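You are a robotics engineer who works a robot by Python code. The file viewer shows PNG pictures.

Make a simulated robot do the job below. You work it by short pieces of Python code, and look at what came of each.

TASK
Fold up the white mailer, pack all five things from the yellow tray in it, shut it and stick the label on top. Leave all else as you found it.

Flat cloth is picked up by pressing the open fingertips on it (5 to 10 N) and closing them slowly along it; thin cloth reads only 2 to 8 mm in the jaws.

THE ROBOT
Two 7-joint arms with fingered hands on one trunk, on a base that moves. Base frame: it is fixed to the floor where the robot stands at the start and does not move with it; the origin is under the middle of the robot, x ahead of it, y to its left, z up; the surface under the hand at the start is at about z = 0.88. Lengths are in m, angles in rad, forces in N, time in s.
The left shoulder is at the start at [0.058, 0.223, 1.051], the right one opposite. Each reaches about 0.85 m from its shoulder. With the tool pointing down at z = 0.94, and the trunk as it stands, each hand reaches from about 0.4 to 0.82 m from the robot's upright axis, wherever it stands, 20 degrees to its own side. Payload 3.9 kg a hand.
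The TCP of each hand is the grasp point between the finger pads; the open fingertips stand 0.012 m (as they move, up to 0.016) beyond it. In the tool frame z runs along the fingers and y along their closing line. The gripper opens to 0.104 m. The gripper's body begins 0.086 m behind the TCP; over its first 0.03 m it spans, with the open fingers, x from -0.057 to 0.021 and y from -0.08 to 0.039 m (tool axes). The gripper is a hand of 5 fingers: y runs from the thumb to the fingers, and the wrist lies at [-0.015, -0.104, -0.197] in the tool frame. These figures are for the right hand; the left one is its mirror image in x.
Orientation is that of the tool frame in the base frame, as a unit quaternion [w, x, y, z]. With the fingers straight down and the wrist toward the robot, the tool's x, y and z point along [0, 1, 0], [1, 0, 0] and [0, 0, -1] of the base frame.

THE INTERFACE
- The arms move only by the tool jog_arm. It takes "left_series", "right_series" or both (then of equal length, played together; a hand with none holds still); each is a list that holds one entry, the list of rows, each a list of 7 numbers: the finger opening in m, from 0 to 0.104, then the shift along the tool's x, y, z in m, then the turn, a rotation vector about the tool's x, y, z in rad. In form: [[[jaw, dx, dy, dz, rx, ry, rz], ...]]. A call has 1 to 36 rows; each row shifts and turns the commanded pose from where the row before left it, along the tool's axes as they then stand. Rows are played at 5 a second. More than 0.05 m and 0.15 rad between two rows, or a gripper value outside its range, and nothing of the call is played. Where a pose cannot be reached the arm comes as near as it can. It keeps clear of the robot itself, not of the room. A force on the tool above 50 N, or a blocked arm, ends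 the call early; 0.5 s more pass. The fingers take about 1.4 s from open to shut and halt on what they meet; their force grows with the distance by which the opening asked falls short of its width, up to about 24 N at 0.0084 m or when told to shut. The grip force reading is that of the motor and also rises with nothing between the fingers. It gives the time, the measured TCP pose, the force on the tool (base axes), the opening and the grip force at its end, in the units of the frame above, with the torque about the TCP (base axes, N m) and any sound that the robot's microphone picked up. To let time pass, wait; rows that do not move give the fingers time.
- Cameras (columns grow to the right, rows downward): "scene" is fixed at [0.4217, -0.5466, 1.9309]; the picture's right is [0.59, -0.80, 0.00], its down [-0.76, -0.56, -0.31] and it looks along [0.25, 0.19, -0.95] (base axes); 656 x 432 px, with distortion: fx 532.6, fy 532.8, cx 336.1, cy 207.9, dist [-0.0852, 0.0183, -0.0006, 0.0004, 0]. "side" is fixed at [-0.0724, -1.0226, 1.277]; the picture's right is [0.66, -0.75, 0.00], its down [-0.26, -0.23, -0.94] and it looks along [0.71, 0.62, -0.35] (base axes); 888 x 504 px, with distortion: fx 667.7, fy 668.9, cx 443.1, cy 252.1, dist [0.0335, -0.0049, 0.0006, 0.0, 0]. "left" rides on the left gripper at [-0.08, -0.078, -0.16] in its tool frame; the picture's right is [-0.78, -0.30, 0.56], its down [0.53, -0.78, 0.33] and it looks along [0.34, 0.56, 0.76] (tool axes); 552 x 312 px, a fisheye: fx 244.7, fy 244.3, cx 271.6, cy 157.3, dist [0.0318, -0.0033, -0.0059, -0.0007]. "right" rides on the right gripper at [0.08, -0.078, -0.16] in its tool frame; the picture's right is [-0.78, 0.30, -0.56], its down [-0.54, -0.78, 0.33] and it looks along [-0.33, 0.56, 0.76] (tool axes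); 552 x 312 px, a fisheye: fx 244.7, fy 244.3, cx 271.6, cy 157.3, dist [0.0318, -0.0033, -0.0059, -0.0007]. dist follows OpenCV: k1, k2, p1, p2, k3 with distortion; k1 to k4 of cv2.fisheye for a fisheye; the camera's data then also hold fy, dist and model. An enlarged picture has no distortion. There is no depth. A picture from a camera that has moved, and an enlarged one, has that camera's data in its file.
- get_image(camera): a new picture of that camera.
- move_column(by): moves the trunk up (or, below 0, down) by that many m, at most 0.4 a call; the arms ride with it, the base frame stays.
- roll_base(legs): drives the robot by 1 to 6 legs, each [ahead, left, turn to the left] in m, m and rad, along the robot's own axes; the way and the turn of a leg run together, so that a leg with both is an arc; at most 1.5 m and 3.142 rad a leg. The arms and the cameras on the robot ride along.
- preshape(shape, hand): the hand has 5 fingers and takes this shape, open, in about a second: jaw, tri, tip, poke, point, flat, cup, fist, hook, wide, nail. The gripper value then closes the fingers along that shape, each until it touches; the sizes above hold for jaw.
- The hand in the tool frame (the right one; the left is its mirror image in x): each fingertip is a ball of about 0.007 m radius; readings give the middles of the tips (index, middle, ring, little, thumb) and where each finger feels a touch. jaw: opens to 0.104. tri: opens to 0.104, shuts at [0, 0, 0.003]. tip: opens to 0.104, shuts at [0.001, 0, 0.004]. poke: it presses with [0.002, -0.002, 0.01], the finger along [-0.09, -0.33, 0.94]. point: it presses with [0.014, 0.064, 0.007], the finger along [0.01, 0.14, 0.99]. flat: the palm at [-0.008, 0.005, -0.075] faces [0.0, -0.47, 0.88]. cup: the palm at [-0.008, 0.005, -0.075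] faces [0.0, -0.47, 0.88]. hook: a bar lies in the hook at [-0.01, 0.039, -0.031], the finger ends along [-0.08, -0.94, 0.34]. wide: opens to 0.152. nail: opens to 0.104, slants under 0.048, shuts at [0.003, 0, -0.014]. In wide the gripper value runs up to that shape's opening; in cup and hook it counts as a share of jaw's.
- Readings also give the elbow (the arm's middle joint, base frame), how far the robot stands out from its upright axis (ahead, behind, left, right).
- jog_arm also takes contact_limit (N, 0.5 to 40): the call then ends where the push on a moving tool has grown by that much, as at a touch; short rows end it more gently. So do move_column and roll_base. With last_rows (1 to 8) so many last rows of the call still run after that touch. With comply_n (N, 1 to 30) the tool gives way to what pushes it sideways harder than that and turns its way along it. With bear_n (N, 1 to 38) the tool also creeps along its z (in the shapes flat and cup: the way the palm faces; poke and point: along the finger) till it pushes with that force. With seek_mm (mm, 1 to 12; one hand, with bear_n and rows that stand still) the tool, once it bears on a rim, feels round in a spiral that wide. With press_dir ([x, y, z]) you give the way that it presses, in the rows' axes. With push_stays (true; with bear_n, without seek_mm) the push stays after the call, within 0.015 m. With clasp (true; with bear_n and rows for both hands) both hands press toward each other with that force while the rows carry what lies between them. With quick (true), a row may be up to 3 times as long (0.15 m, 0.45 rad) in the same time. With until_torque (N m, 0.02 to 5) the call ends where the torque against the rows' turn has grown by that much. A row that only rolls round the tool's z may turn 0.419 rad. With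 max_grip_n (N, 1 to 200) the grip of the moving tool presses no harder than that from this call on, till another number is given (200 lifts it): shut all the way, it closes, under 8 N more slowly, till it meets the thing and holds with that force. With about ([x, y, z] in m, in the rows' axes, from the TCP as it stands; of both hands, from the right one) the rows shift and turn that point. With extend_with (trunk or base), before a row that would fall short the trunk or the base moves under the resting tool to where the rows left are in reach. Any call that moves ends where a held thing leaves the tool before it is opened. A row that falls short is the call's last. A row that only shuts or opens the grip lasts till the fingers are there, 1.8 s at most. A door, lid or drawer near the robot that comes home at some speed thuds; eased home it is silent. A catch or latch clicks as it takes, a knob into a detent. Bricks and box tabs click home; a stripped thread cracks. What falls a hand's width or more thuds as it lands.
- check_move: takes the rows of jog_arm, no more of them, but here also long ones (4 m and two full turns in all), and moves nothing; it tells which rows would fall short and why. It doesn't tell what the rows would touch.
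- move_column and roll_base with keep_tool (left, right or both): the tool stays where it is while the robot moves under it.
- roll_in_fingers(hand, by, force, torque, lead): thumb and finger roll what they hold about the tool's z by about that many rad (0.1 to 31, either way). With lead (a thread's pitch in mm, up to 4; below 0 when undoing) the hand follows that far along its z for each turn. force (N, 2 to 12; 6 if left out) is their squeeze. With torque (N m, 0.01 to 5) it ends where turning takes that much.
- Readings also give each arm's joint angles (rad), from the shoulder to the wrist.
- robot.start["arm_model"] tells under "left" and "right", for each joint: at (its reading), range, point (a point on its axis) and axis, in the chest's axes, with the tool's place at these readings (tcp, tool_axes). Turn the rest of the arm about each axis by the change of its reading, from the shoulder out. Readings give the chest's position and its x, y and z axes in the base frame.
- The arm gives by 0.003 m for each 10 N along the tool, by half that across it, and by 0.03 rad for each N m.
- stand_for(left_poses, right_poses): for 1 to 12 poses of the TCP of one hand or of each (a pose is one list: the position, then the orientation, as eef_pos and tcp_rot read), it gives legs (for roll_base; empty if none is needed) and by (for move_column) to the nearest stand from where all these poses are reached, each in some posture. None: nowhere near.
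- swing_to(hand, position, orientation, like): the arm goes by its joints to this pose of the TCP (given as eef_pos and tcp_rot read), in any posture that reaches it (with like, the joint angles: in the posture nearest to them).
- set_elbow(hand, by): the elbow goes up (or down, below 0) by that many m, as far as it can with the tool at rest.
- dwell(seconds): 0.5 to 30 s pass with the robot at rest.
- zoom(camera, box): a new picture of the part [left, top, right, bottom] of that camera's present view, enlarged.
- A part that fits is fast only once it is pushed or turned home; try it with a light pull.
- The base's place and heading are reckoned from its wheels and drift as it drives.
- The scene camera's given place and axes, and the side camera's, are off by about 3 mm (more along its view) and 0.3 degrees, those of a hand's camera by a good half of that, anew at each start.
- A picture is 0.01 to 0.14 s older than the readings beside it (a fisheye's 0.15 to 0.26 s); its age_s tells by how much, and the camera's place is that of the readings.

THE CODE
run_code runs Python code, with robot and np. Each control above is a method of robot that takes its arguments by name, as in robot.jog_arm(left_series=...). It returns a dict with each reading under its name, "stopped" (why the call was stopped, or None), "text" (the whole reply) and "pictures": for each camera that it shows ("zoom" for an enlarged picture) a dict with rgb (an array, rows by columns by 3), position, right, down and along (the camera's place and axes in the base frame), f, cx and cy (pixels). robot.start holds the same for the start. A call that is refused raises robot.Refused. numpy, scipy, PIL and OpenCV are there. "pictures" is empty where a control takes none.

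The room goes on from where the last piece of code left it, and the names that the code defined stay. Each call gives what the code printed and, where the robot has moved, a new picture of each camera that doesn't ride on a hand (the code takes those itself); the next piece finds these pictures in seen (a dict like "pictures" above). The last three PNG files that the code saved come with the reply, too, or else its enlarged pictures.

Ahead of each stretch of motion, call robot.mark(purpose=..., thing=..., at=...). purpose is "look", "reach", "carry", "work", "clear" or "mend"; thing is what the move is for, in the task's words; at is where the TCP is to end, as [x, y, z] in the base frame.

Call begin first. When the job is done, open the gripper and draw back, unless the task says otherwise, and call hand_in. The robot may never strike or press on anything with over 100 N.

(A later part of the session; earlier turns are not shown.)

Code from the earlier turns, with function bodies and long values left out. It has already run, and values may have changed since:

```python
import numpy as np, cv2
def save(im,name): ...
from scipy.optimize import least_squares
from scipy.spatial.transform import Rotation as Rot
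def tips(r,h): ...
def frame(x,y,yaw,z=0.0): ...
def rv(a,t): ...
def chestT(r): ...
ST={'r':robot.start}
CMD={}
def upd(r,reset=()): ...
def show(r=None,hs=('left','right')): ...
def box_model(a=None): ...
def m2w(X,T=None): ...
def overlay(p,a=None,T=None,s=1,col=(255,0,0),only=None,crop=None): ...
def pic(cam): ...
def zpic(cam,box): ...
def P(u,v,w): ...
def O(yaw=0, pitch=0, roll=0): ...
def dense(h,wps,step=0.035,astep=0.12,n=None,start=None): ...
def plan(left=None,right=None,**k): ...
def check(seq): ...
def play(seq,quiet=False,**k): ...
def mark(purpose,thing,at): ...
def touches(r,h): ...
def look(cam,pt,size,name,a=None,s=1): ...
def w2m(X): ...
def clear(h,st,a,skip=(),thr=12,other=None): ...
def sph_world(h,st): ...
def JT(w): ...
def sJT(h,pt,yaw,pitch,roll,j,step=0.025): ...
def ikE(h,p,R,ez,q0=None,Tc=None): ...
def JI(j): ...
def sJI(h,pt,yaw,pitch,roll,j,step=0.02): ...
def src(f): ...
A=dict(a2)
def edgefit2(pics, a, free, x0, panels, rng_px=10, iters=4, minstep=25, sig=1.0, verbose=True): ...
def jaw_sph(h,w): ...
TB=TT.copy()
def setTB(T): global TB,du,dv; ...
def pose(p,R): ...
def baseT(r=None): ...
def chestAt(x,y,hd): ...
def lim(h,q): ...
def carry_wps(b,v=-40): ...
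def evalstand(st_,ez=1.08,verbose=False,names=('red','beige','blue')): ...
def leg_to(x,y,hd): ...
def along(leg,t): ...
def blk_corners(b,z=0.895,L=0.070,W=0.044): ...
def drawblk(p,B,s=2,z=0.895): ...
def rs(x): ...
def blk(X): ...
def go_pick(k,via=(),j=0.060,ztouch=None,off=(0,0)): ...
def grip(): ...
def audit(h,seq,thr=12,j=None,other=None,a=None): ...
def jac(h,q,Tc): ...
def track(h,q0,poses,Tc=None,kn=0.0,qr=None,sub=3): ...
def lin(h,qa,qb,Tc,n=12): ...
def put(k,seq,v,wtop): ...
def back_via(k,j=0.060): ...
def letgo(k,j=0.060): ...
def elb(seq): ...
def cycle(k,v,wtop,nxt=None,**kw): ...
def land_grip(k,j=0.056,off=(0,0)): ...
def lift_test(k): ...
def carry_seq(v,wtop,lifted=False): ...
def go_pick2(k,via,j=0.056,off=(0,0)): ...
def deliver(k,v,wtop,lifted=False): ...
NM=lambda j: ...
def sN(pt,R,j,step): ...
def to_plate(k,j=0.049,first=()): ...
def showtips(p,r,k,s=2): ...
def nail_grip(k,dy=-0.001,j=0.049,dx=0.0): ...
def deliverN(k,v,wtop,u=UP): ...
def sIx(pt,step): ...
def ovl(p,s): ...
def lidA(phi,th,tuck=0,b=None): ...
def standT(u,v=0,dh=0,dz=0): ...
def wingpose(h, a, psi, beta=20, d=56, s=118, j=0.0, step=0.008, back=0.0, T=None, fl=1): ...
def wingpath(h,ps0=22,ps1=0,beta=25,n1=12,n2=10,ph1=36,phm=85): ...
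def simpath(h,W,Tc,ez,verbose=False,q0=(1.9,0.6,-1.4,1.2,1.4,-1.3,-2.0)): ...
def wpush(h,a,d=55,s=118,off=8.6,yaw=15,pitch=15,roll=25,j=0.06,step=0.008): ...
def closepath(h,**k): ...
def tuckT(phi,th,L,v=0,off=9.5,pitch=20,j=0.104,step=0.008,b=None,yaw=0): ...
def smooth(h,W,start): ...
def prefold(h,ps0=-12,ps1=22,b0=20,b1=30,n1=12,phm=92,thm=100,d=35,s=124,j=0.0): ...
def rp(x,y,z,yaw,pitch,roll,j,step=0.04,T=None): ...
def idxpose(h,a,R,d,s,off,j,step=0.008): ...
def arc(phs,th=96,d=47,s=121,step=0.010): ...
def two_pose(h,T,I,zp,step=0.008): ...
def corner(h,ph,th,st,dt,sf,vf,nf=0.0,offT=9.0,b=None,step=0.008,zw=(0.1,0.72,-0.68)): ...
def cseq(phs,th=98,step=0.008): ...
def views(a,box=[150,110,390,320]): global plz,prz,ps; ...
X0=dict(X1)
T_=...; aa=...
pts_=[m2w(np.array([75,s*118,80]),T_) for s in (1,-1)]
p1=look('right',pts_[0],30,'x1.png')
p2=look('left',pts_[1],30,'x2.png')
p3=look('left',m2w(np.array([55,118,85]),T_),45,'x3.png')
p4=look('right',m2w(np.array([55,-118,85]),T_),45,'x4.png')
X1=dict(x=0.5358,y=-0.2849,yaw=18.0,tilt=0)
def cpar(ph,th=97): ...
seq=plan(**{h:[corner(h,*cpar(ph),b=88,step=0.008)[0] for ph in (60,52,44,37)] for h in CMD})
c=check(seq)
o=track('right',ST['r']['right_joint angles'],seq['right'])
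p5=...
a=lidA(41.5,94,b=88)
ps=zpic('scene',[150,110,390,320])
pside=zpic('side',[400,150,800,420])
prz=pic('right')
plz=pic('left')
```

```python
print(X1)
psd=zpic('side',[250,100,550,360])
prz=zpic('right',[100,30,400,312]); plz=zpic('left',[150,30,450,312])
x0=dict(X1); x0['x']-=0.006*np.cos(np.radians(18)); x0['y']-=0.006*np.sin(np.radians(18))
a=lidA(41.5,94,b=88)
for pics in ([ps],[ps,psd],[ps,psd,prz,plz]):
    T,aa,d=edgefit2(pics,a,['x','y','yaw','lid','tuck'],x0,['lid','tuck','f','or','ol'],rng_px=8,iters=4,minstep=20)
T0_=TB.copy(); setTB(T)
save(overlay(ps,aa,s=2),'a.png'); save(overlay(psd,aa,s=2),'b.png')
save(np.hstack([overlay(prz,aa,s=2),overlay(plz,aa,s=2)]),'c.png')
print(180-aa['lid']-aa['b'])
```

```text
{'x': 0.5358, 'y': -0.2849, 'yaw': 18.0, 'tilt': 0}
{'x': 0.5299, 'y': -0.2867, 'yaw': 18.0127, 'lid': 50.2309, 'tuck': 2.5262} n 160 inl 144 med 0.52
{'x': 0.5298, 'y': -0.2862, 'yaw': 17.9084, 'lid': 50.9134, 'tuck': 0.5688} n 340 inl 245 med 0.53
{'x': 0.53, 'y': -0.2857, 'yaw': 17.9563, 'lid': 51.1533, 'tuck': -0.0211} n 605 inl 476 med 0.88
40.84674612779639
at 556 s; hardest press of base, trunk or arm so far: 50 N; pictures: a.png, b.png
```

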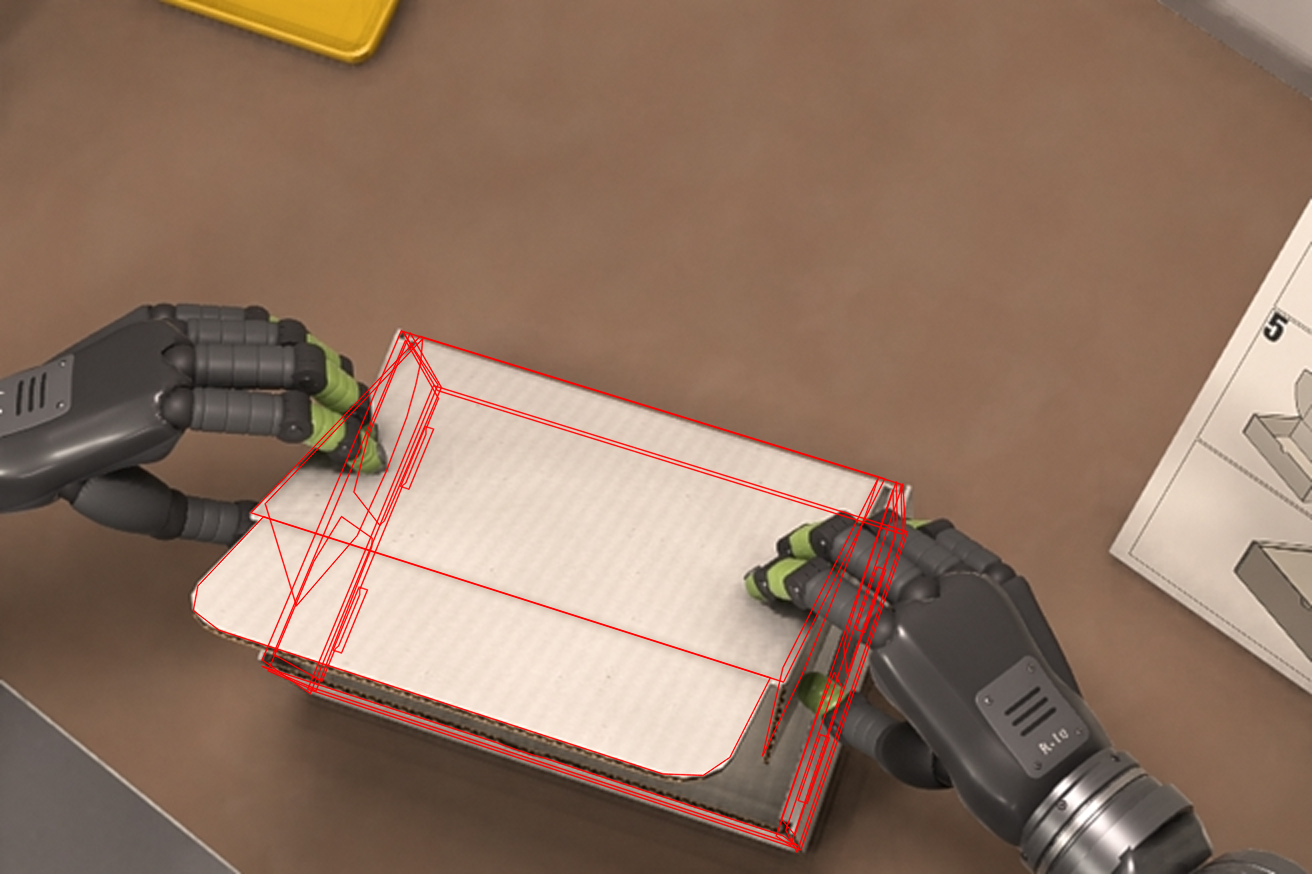

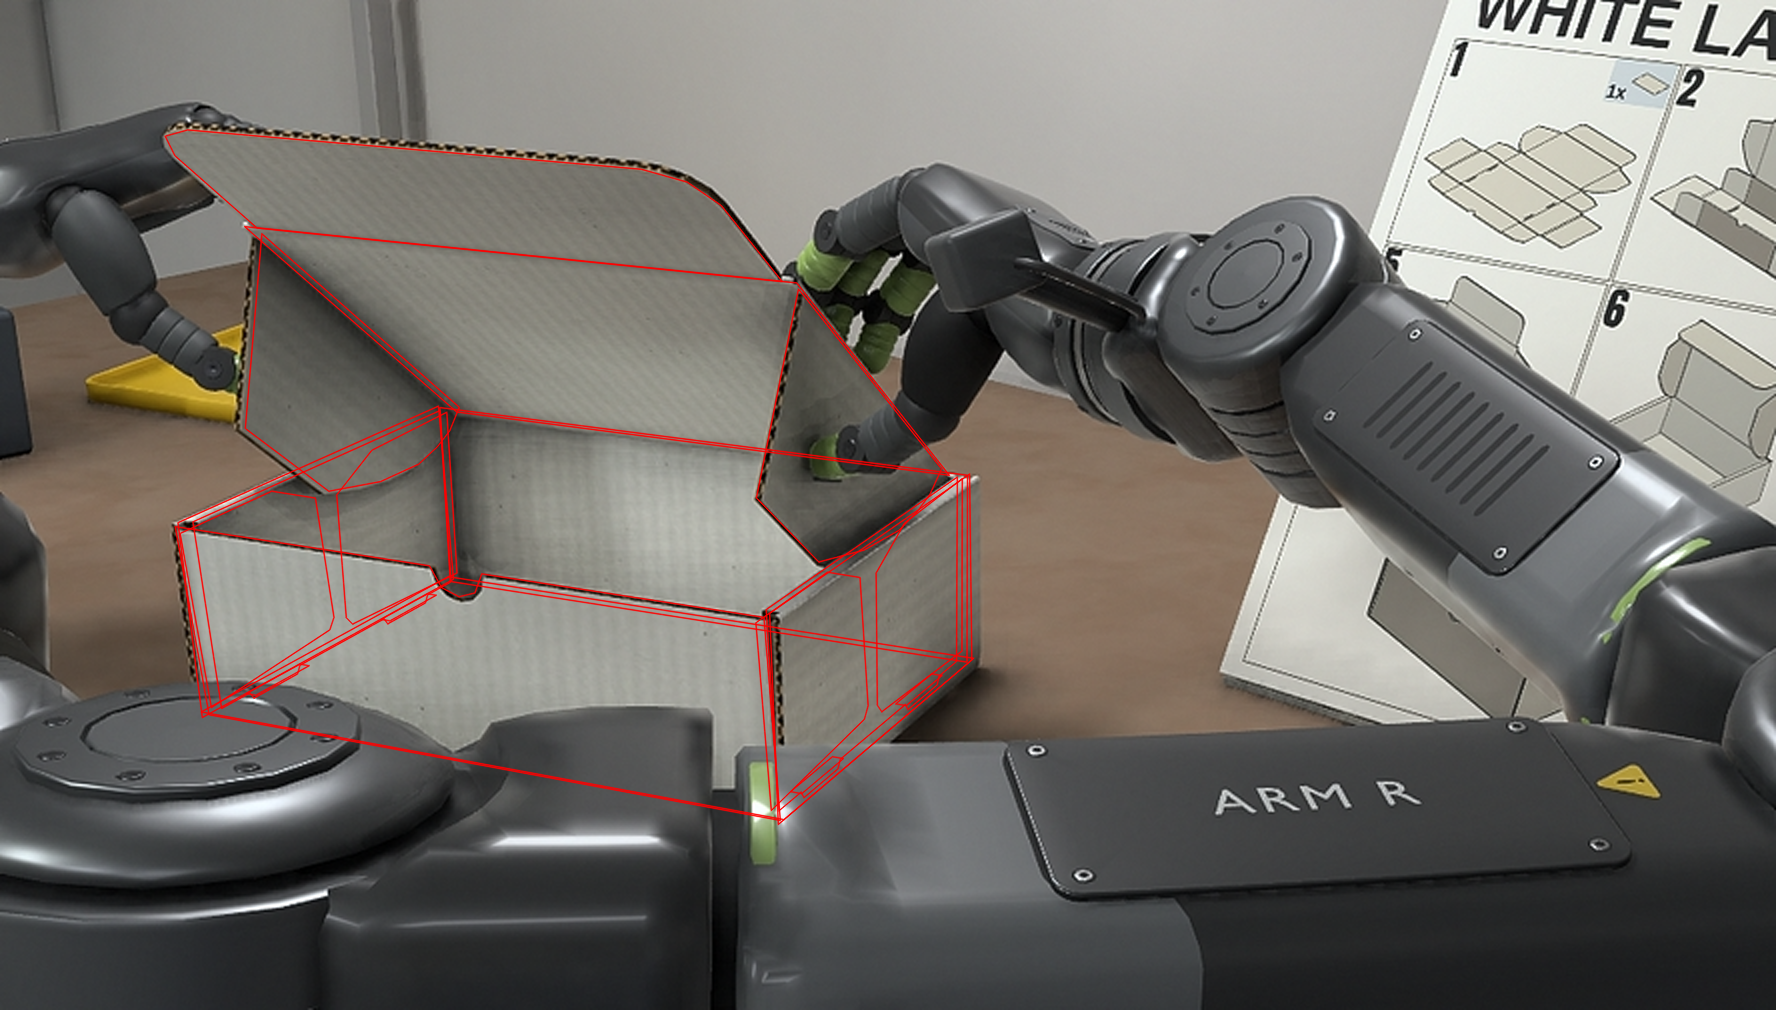

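```python
X1=dict(x=0.5303,y=-0.2868,yaw=17.95,tilt=0); setTB(frame(X1['x'],X1['y'],np.radians(X1['yaw'])))
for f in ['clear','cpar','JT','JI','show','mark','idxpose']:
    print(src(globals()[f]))
r=ST['r']
for h in ('left','right'):
    print(h,np.round(w2m(tips(r,h)),1), touches(r,h), CMD[h][2], r[h+'_opening'] if h+'_opening' in r else None)
print([k for k in r.keys()])
```

```text
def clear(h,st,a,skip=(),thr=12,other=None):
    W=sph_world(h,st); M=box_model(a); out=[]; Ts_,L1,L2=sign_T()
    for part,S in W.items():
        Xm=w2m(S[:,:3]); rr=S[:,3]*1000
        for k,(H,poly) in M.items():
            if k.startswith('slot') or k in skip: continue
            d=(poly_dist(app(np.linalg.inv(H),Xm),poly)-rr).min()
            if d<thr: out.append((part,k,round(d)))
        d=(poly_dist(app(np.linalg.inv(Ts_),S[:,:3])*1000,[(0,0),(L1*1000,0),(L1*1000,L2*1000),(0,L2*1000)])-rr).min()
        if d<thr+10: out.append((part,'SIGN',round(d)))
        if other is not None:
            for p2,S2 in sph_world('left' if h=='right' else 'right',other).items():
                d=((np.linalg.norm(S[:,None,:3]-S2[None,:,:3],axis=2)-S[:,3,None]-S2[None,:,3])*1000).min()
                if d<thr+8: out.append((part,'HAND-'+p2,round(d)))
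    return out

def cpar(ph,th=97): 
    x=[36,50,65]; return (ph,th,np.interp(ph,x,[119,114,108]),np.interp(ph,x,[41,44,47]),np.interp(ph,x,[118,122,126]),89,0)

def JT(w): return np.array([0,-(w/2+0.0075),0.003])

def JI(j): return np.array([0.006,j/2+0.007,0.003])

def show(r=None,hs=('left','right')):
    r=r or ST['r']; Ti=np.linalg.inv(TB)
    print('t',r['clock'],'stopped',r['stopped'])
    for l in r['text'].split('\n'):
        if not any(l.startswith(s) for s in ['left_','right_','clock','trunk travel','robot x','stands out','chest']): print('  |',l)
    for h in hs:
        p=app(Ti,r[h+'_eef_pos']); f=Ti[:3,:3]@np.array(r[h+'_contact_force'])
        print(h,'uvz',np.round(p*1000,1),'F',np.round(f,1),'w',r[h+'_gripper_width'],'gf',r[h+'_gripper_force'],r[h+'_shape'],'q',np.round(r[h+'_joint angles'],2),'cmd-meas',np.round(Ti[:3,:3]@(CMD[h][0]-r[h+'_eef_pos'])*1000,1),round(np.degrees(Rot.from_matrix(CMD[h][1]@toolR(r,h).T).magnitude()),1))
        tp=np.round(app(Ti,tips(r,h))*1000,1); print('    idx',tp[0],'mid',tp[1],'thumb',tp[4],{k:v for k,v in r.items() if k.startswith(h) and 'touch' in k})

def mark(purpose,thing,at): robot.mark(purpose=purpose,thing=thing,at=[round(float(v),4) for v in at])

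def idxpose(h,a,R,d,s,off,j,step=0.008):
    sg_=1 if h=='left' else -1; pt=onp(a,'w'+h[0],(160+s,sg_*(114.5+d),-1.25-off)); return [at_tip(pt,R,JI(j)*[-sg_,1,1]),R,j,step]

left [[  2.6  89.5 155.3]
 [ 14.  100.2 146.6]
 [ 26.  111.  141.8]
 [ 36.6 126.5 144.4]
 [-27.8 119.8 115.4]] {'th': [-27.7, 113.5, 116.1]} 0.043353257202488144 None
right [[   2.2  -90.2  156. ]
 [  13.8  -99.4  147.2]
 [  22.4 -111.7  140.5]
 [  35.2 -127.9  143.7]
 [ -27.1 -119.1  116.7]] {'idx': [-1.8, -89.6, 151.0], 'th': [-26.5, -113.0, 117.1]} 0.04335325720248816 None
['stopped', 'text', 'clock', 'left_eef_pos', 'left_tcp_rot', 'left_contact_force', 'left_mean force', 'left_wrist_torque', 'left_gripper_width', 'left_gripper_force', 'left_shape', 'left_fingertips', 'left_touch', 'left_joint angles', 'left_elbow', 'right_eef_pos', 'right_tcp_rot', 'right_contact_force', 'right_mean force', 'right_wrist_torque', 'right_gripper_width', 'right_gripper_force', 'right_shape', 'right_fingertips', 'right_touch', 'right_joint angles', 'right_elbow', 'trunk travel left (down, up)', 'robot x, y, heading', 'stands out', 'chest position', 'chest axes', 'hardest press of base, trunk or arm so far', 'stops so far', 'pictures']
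at 556 s; hardest press of base, trunk or arm so far: 50 N; pictures: none, as the robot has not moved
```

```python
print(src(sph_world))
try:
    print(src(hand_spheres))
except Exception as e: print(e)
z1=zpic('side',[370,180,450,245]); z2=zpic('right',[230,200,310,270]); z3=zpic('scene',[275,205,325,250])
save(z1['rgb'],'a.png'); save(z2['rgb'],'b.png'); save(z3['rgb'],'c.png')
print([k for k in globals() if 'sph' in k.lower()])
```

```text
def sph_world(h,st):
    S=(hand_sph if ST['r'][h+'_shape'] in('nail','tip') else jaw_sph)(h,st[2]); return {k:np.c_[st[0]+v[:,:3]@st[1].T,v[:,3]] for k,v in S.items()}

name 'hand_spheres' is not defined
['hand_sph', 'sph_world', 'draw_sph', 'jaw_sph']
at 556 s; hardest press of base, trunk or arm so far: 50 N; pictures: a.png, b.png, c.png
```

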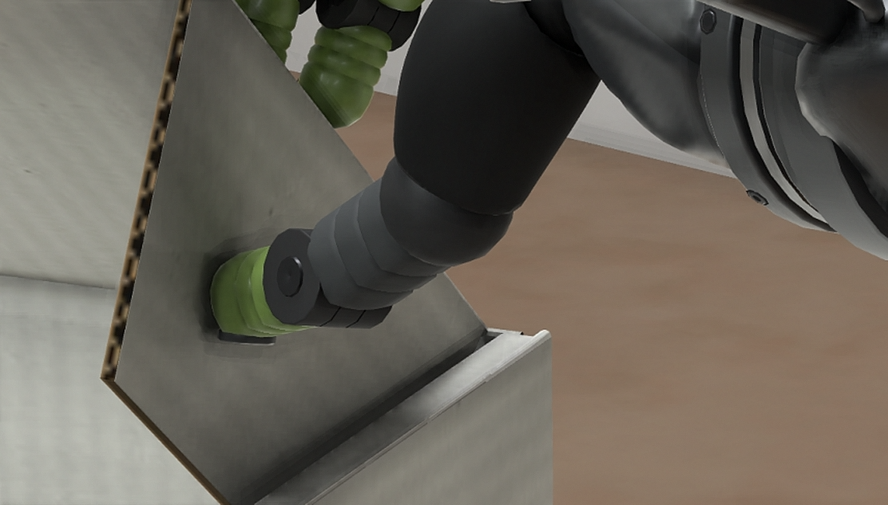

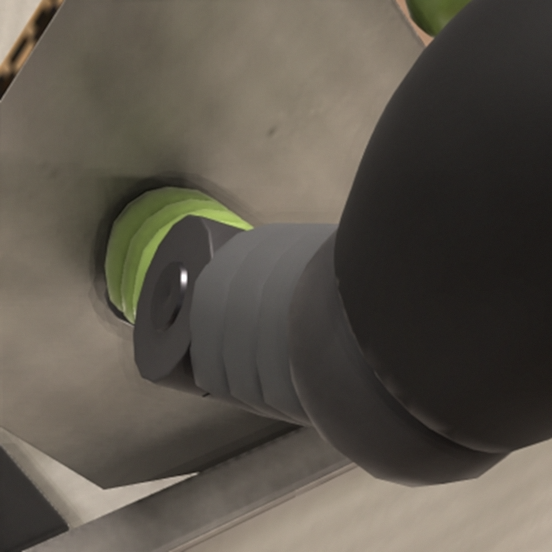

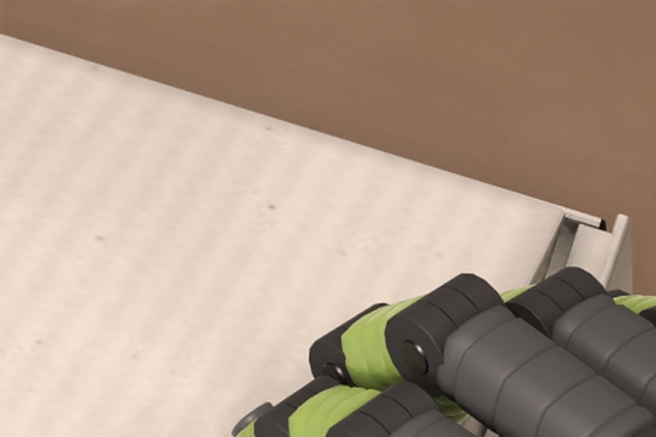

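```python
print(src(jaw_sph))
r=ST['r']
for h in ('left','right'):
    print(h, TB[:3,:3].T@np.array(r[h+'_contact_force']), r[h+'_mean force'], np.round(TB[:3,:3].T@CMD[h][1],2))
def ypr(R):
    so=least_squares(lambda x:Rot.from_matrix(O(*x)@R.T).as_rotvec(),[0,30,0] ); 
    best=None
    for y0 in (-90,0,90):
        so=least_squares(lambda x:Rot.from_matrix(O(*x)@R.T).as_rotvec(),[y0,30,0])
        if so.cost<1e-8 and abs(so.x[2])<90 and abs(so.x[1])<120: best=so.x
    return np.round(best,1)
print(ypr(CMD['left'][1]),ypr(CMD['right'][1]))
print(r['chest position'],r['trunk travel left (down, up)'])
```

```text
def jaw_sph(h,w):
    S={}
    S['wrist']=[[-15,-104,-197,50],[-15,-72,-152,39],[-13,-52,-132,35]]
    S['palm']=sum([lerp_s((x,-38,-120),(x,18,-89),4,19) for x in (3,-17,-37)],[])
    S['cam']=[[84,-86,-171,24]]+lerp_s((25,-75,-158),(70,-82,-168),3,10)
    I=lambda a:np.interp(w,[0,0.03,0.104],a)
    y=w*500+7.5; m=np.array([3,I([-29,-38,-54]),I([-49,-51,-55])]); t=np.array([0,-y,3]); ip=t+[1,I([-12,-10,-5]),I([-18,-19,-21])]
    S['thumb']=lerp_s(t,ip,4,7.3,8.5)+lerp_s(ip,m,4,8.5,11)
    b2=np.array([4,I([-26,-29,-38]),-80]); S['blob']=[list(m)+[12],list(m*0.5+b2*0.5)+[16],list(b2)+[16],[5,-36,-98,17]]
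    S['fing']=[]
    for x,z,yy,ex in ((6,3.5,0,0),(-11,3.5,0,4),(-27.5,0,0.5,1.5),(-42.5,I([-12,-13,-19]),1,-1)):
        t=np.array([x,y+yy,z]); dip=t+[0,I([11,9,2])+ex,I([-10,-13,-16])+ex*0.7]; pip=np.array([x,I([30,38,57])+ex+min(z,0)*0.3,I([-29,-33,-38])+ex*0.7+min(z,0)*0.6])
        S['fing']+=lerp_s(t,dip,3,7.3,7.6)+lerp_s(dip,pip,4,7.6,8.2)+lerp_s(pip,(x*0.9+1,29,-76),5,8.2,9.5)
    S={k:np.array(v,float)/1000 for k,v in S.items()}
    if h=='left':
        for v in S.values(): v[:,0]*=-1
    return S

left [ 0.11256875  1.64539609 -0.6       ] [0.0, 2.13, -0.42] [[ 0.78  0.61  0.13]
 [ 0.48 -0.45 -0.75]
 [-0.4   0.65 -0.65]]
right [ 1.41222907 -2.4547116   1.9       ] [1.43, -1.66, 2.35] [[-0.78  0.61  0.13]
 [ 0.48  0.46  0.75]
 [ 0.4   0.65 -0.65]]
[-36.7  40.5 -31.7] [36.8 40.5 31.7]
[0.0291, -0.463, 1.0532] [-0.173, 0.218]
at 556 s; hardest press of base, trunk or arm so far: 50 N; pictures: none, as the robot has not moved
```

```python
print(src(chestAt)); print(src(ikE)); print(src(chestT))
r=ST['r']; Tc0=chestT(r)
def up(Tc,dz): T=Tc.copy(); T[2,3]+=dz; return T
PIT=lambda th:np.interp(th,[0,35,60,80,100],[-12,-14,-3,8,19])
def foldpath(L=69,ph=lambda th:np.interp(th,[0,30,100],[35,32,30])):
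    return [tuckT(ph(t),t,L,0,9.3,PIT(t),0.104,0.008,88) for t in range(0,101,10)]
fp=foldpath()
for s,a in fp: print(round(a['tuck']),np.round(w2m(s[0]+s[1]@JT(.104))),clear('right',s,a,thr=10))
qR=np.array(r['right_joint angles']); qL=np.array(r['left_joint angles'])
seqR=dense('right',[[CMD['right'][0]+[0,0,0.11],None,0.104],fp[0][0]]+[s for s,a in fp[1:]])
for dz in (0,0.08,0.14):
    o=track('right',qR,seqR,up(Tc0,dz))
    print(dz); 
    for i in range(0,len(o),4): print('  ',np.round(o[i][0],2),np.round(o[i][1],2),round(o[i][2]*1000,1))
```

```text
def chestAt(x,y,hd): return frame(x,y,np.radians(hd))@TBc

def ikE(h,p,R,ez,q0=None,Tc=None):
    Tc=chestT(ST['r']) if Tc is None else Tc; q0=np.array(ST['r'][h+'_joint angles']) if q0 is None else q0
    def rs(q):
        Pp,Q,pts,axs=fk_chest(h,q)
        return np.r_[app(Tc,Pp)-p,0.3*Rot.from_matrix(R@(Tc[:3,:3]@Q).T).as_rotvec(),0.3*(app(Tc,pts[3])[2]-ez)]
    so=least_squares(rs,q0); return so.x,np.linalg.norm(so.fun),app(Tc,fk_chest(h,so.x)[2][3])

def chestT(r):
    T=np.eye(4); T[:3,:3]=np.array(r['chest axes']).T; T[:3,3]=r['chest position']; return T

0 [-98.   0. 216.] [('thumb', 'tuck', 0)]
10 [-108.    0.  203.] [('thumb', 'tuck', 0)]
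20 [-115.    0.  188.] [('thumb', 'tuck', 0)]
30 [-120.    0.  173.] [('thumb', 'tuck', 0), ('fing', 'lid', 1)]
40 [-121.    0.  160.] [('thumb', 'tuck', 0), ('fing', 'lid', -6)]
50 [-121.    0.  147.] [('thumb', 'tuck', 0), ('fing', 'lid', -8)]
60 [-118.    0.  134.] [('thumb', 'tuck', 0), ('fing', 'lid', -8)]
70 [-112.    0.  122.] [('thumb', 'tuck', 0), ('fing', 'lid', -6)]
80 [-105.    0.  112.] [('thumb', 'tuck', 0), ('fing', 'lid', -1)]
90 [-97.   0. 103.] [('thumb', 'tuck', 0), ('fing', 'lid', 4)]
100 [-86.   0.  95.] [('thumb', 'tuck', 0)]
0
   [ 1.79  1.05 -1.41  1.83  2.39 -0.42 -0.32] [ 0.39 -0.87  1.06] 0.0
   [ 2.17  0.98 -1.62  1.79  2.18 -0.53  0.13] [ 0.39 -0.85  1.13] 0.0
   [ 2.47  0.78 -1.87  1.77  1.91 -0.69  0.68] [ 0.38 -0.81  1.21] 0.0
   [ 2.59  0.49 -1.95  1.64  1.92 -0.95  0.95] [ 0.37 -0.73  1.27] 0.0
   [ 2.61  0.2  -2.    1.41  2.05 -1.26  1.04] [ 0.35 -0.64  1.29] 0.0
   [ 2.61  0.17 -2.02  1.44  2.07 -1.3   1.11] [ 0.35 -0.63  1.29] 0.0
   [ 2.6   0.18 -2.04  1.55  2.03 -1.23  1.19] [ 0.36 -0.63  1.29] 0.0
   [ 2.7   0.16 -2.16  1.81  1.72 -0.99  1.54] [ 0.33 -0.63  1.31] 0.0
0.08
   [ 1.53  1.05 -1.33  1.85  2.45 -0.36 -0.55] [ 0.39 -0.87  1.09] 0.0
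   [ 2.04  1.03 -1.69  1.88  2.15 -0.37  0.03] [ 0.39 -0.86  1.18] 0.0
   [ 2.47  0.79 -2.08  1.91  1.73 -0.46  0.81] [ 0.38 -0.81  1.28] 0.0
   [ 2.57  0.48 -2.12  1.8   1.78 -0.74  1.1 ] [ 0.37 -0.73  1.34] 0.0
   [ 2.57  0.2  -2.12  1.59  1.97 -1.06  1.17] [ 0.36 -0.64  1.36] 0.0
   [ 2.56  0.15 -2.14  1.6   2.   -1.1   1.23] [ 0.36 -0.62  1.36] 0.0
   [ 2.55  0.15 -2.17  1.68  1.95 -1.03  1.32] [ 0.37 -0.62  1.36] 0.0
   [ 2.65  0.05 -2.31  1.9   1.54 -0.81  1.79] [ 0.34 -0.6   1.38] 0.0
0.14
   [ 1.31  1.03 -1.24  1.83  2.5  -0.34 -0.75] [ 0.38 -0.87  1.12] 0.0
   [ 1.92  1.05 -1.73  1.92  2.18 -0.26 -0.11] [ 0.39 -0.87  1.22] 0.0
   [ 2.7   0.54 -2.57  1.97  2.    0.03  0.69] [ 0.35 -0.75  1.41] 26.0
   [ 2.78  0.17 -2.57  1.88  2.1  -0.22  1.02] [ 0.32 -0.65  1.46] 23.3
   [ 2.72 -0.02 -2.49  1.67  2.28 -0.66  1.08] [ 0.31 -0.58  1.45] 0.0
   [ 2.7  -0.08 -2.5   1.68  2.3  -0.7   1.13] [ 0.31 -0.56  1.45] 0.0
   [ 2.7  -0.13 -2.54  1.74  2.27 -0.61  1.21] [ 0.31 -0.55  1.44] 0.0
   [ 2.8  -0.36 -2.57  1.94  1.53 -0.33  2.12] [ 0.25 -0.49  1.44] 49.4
at 556 s; hardest press of base, trunk or arm so far: 50 N; pictures: none, as the robot has not moved
```

```python
PIT=lambda th:np.interp(th,[0,20,30,40,50,60,70,80,90,100],[-12,-13,-11,-6,0,5,10,14,17,20])
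fp=foldpath()
for s,a in fp: print(round(a['tuck']),np.round(w2m(s[0]+s[1]@JT(.104))),clear('right',s,a,thr=10))
aE=lidA(30,90,100,88); aS=lidA(35,90,0,88)
endR=tuckT(28,100,66,0,9.3,42,0.06,0.008,88)[0]
for yaw in (-86,-80):
  for pitch in (0,15):
    for roll in (0,12,22):
        s=sJI('left',P(94.5,-12,66),yaw,pitch,roll,0.07)
        sq=dense('left',[[CMD['left'][0]+[0,0,0.04],None,0.07],s]); o=track('left',qL,sq,Tc0)
        print(yaw,pitch,roll,'th',np.round(w2m(s[0]+s[1]@JT(.07))),np.round(o[-1][0],2),np.round(o[-1][1],2),round(o[-1][2]*1000,1),clear('left',s,aS,thr=12,other=fp[-1][0]),[c for c in clear('left',s,aE,thr=12,other=endR) if 'HAND' in c[1]])
```

```text
0 [-98.   0. 216.] [('thumb', 'tuck', 0)]
10 [-108.    0.  203.] [('thumb', 'tuck', 0)]
20 [-115.    0.  188.] [('thumb', 'tuck', 0)]
30 [-120.    0.  173.] [('thumb', 'tuck', 0), ('fing', 'lid', 7)]
40 [-121.    0.  160.] [('thumb', 'tuck', 0), ('fing', 'lid', 5)]
50 [-121.    0.  147.] [('thumb', 'tuck', 0), ('fing', 'lid', 6)]
60 [-118.    0.  134.] [('thumb', 'tuck', 0), ('fing', 'lid', 6)]
70 [-112.    0.  122.] [('thumb', 'tuck', 0), ('fing', 'lid', 7)]
80 [-105.    0.  112.] [('thumb', 'tuck', 0), ('fing', 'lid', 8)]
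90 [-97.   0. 103.] [('thumb', 'tuck', 0), ('fing', 'lid', 9)]
100 [-86.   0.  95.] [('thumb', 'tuck', 0)]
-86 0 0 th [95. 73. 66.] [ 1.89  0.17 -1.5   0.62  2.13 -1.41 -1.04] [ 0.29 -0.1   1.1 ] 0.0 [('thumb', 'b', 0), ('thumb', 'lid', 0), ('fing', 'b', 2), ('fing', 'lid', 2)] []
-86 0 12 th [94. 73. 67.] [ 1.9   0.34 -1.52  1.01  2.   -1.17 -0.94] [ 0.26 -0.05  1.1 ] 0.0 [('thumb', 'b', -2), ('thumb', 'lid', -2), ('fing', 'b', -1), ('fing', 'lid', -1)] []
-86 0 22 th [94. 73. 68.] [ 1.91  0.44 -1.55  1.23  1.87 -0.99 -0.87] [ 0.24 -0.03  1.1 ] 0.0 [('palm', 'HAND-fing', 12), ('cam', 'lid', 4), ('cam', 'tuck', -4), ('cam', 'wl', 10), ('thumb', 'b', -4), ('thumb', 'lid', -4), ('fing', 'b', -3), ('fing', 'lid', -3)] []
-86 15 0 th [95. 70. 44.] [ 1.77  0.31 -1.38  0.77  2.24 -1.28 -1.11] [ 0.27 -0.06  1.06] 0.0 [('thumb', 'b', -3), ('thumb', 'lid', -2), ('blob', 'b', 8), ('blob', 'lid', 7), ('fing', 'b', 2), ('fing', 'lid', 2)] []
-86 15 12 th [95. 70. 45.] [ 1.76  0.46 -1.4   1.11  2.11 -1.02 -1.04] [ 0.24 -0.02  1.05] 0.0 [('cam', 'lid', 9), ('cam', 'wl', 10), ('thumb', 'b', -10), ('thumb', 'lid', -7), ('blob', 'b', 7), ('blob', 'lid', 0), ('fing', 'b', -1), ('fing', 'lid', -1)] []
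-86 15 22 th [94. 70. 46.] [ 1.76  0.55 -1.44  1.32  1.98 -0.81 -0.96] [0.22 0.   1.05] 0.0 [('palm', 'HAND-fing', 17), ('cam', 'lid', -3), ('cam', 'tuck', 2), ('cam', 'wl', -2), ('thumb', 'b', -9), ('thumb', 'lid', -12), ('blob', 'b', 9), ('blob', 'lid', -8), ('fing', 'b', -3), ('fing', 'lid', -3)] []
-80 0 0 th [86. 72. 66.] [ 1.9   0.25 -1.52  0.79  2.1  -1.31 -0.87] [ 0.28 -0.08  1.1 ] 0.0 [('thumb', 'b', -8), ('thumb', 'lid', -8), ('fing', 'b', 2), ('fing', 'lid', 3)] []
-80 0 12 th [86. 72. 67.] [ 1.92  0.38 -1.56  1.1   1.96 -1.09 -0.78] [ 0.26 -0.05  1.1 ] 0.0 [('thumb', 'b', -9), ('thumb', 'lid', -9), ('fing', 'b', 0), ('fing', 'lid', 0)] []
-80 0 22 th [85. 72. 68.] [ 1.95  0.45 -1.61  1.31  1.8  -0.94 -0.68] [ 0.24 -0.03  1.11] 0.0 [('palm', 'HAND-fing', 10), ('cam', 'lid', 7), ('cam', 'tuck', -11), ('thumb', 'b', -7), ('thumb', 'lid', -9), ('blob', 'lid', 8), ('fing', 'b', -3), ('fing', 'lid', -3)] []
-80 15 0 th [86. 69. 44.] [ 1.77  0.4  -1.41  0.95  2.2  -1.14 -0.95] [ 0.26 -0.04  1.06] 0.0 [('thumb', 'b', -9), ('thumb', 'lid', -7), ('blob', 'b', 7), ('blob', 'lid', 1), ('fing', 'b', 2), ('fing', 'lid', 2)] []
-80 15 12 th [86. 70. 45.] [ 1.79  0.51 -1.46  1.23  2.04 -0.9  -0.86] [ 0.23 -0.01  1.06] 0.0 [('cam', 'lid', -7), ('cam', 'tuck', -3), ('cam', 'wl', -3), ('thumb', 'b', -9), ('thumb', 'lid', -11), ('blob', 'b', 12), ('blob', 'lid', -6), ('fing', 'b', 0), ('fing', 'lid', 0)] []
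-80 15 22 th [86. 70. 46.] [ 1.82  0.59 -1.53  1.42  1.86 -0.71 -0.75] [0.21 0.01 1.07] 0.0 [('palm', 'HAND-fing', 11), ('cam', 'lid', -3), ('cam', 'tuck', -4), ('cam', 'wl', -1), ('thumb', 'b', -8), ('thumb', 'lid', -12), ('blob', 'lid', -13), ('fing', 'b', -3), ('fing', 'lid', -3), ('fing', 'HAND-fing', 18)] []
at 556 s; hardest press of base, trunk or arm so far: 50 N; pictures: none, as the robot has not moved
```

```python
def abouthinge(s,deg,hu=84.2,hw=77.0,step=0.008):
    Q=TB[:3,:3]@rv([0,-1,0],np.radians(deg))@TB[:3,:3].T; c=P(hu,0,hw)
    return [c+Q@(s[0]-c),Q@s[1],s[2],step]
L1_=[abouthinge(CMD['left'],d) for d in (3,6)]; R1_=[abouthinge(CMD['right'],d) for d in (3,6)]
print(np.round(w2m(L1_[-1][0]+L1_[-1][1]@JT(L1_[-1][2]))), np.round(w2m(L1_[-1][0]+L1_[-1][1]@(JI(L1_[-1][2])*[-1,1,1]))))
a35=lidA(35,92,0,88)
print(clear('left',L1_[-1],a35,thr=14)); print(clear('right',R1_[-1],a35,thr=14))
sA=plan(left=L1_,right=R1_)
s0=R1_[-1]; th0=w2m(s0[0]+s0[1]@JT(s0[2])); print(th0, ypr(s0[1]))
y0,p0,r0=ypr(s0[1])
above=tuckT(35,0,69,0,9.3+12,-12,0.104,0.025,88)[0]
wR=[sJT('right',P(th0[0]-2,-134,th0[2]+16),y0,p0-2,r0,0.058,0.014),
    sJT('right',P(-60,-150,190),y0*0.7,p0*0.55,r0*0.7,0.09,0.035),
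    sJT('right',P(-85,-105,240),y0*0.35,p0*0.2,r0*0.35,0.104,0.035),
    above]
sB={'right':dense('right',wR,start=s0[:3])}
print(len(sA['left']),len(sB['right']))
print(audit('right',sB,thr=14,other=L1_[-1],a=a35))
o=track('right',qR,sA['right']+sB['right']); print([np.round(x[1],2).tolist() for x in o[::3]],np.round(o[-1][0],2))
cR=CMD['right']
c=check({'left':sA['left']+[sA['left'][-1]]*len(sB['right']),'right':sA['right']+sB['right']})
```

```text
[-33. 118. 103.] [ -7.  89. 146.]
[('thumb', 'wl', -3), ('fing', 'lid', -5), ('fing', 'wl', 7)]
[('thumb', 'wr', -4), ('fing', 'lid', -5), ('fing', 'wr', 7)]
[ -33.18176309 -118.08070277  102.70282357] [40.2 45.2 26.6]
2 13
{('thumb', 'wr'): (6, 0), ('fing', 'lid'): (9, 0), ('thumb', 'tuck'): (12, 12)}
[[0.38, -0.87, 1.03], [0.38, -0.88, 1.05], [0.37, -0.87, 1.15], [0.36, -0.81, 1.23], [0.36, -0.71, 1.28]] [ 2.55  0.15 -1.93  1.29  2.02 -1.4   1.04]
15 rows; every row is in reach
left fingertips at the last pose, as now bent (base frame): [[0.497, -0.204, 1.029], [0.505, -0.191, 1.022], [0.514, -0.177, 1.018], [0.519, -0.158, 1.022], [0.463, -0.183, 0.986]]
right fingertips at the last pose, as now bent (base frame): [[0.524, -0.283, 1.089], [0.527, -0.3, 1.089], [0.528, -0.316, 1.094], [0.538, -0.33, 1.105], [0.474, -0.307, 1.101]]
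at 556 s; hardest press of base, trunk or arm so far: 50 N; pictures: scene, side
```

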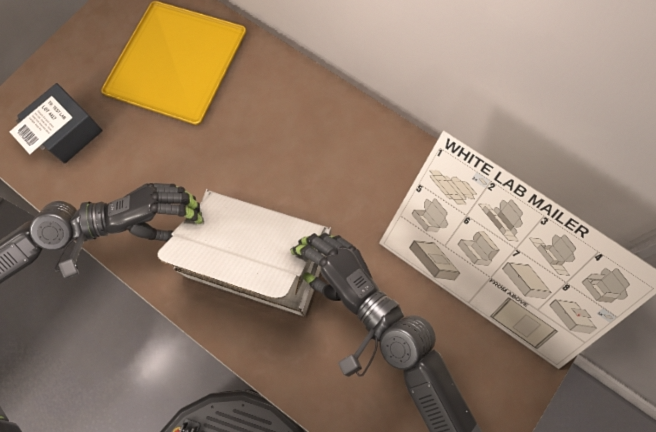

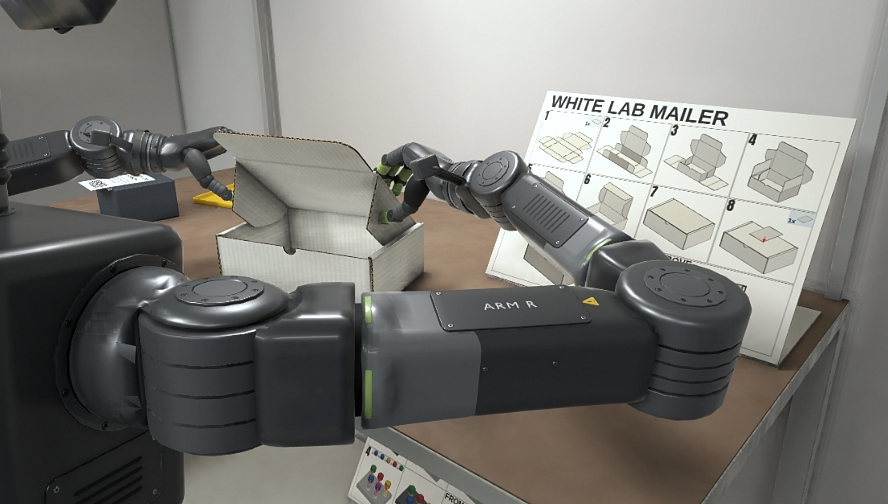

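```python
mark('work','mailer lid',L1_[-1][0])
r=play(sA)
FR=np.linalg.norm(r['right_contact_force']); FL=np.linalg.norm(r['left_contact_force'])
print(touches(r,'left'),touches(r,'right'))
if not r['stopped'] and max(FR,FL)<7:
    mark('reach','mailer tuck flap',above[0])
    r=play(sB,quiet=True); r=upd(robot.dwell(seconds=0.5)); show(r); print(touches(r,'left'),touches(r,'right'),r['right_elbow'])
ps=zpic('scene',[150,110,390,320]); psd=zpic('side',[150,80,450,340]); prz=zpic('right',[100,30,400,312]); plz=zpic('left',[150,30,450,312])
T,aa,d=edgefit2([ps,psd,plz],lidA(35,90,0,88),['x','y','yaw','lid','tuck'],X1,['lid','tuck','f','or','ol'],rng_px=8,iters=4,minstep=20); print(180-aa['lid']-aa['b'])
save(overlay(ps,aa,s=2),'a.png'); save(overlay(psd,aa,s=2),'b.png'); save(overlay(prz,aa,s=2),'c.png')
```

```text
t 556.7 stopped None
  | left joints allow a turn about the tool's z of: [2.793, -0.175]
  | right joints allow a turn about the tool's z of: [0.175, -2.967]
  | hardest press of base, trunk or arm so far: 50 N
  | stops so far: 1
left uvz [ -17.3  107.7 1008.3] F [1.4 1.5 0.5] w 0.0421 gf 0.1 jaw q [ 1.45  1.12 -1.18  1.88  2.45 -0.4  -0.63] cmd-meas [-1.  -0.4 -1. ] 0.4
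    idx [  -5.2   88.3 1028.9] mid [   7.1   99.1 1021.5] thumb [-31.1 117.2 987.3] {'left_touch': [[-0.0062, 0.0251, 0.0065], None, None, None, [-0.0032, -0.0241, 0.0069]]}
right uvz [ -17.4 -108.2 1008.6] F [ 1.1 -1.7  3. ] w 0.0409 gf 0.9 jaw q [ 1.54  1.08 -1.29  1.91  2.42 -0.33 -0.58] cmd-meas [-0.7  1.1 -1.3] 0.2
    idx [  -5.3  -89.1 1029.4] mid [   7.4  -98.4 1021.6] thumb [ -30.3 -119.7  987. ] {'right_touch': [[0.0073, 0.0252, 0.006], None, None, None, [0.0021, -0.0248, 0.0069]]}
{'idx': [-7.5, 88.4, 142.0], 'th': [-31.5, 111.9, 105.8]} {'idx': [-8.7, -88.7, 143.0], 'th': [-31.1, -113.4, 105.3]}
t 560.6 stopped None
  | hardest press of base, trunk or arm so far: 50 N
  | stops so far: 1
left uvz [ -19.   110.2 1009.2] F [ 0.6 -0.1  2.1] w 0.0429 gf 0.1 jaw q [ 1.44  1.11 -1.18  1.88  2.45 -0.4  -0.63] cmd-meas [ 0.7 -3.  -1.9] 0.1
    idx [  -7.    91.1 1028.9] mid [   5.4  101.6 1022.3] thumb [-32.5 121.4 987.5] {'left_touch': [[-0.0075, 0.0242, 0.0056], None, None, None, [-0.0027, -0.0275, 0.0105]]}
right uvz [-3.3700e+01  6.0000e-01  1.1001e+03] F [-0.9  0.3  0.5] w 0.098 gf 0.1 jaw q [ 2.57  0.14 -1.95  1.3   2.03 -1.39  1.04] cmd-meas [ 1.3 -0.6 -2. ] 0.3
    idx [  20.1    6.7 1085.2] mid [  22.3  -10.9 1084.5] thumb [-9.25e+01  8.00e-01  1.11e+03] {}
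{'idx': [-10.9, 91.4, 143.2], 'th': [-34.0, 113.5, 101.9]} {} [0.3573, -0.6215, 1.2877]
{'x': 0.5297, 'y': -0.288, 'yaw': 18.358, 'lid': 55.7513, 'tuck': 1.4564} n 306 inl 242 med 0.56
36.24865176325957
at 561 s; hardest press of base, trunk or arm so far: 50 N; pictures: scene, side, a.png, b.png, c.png
```

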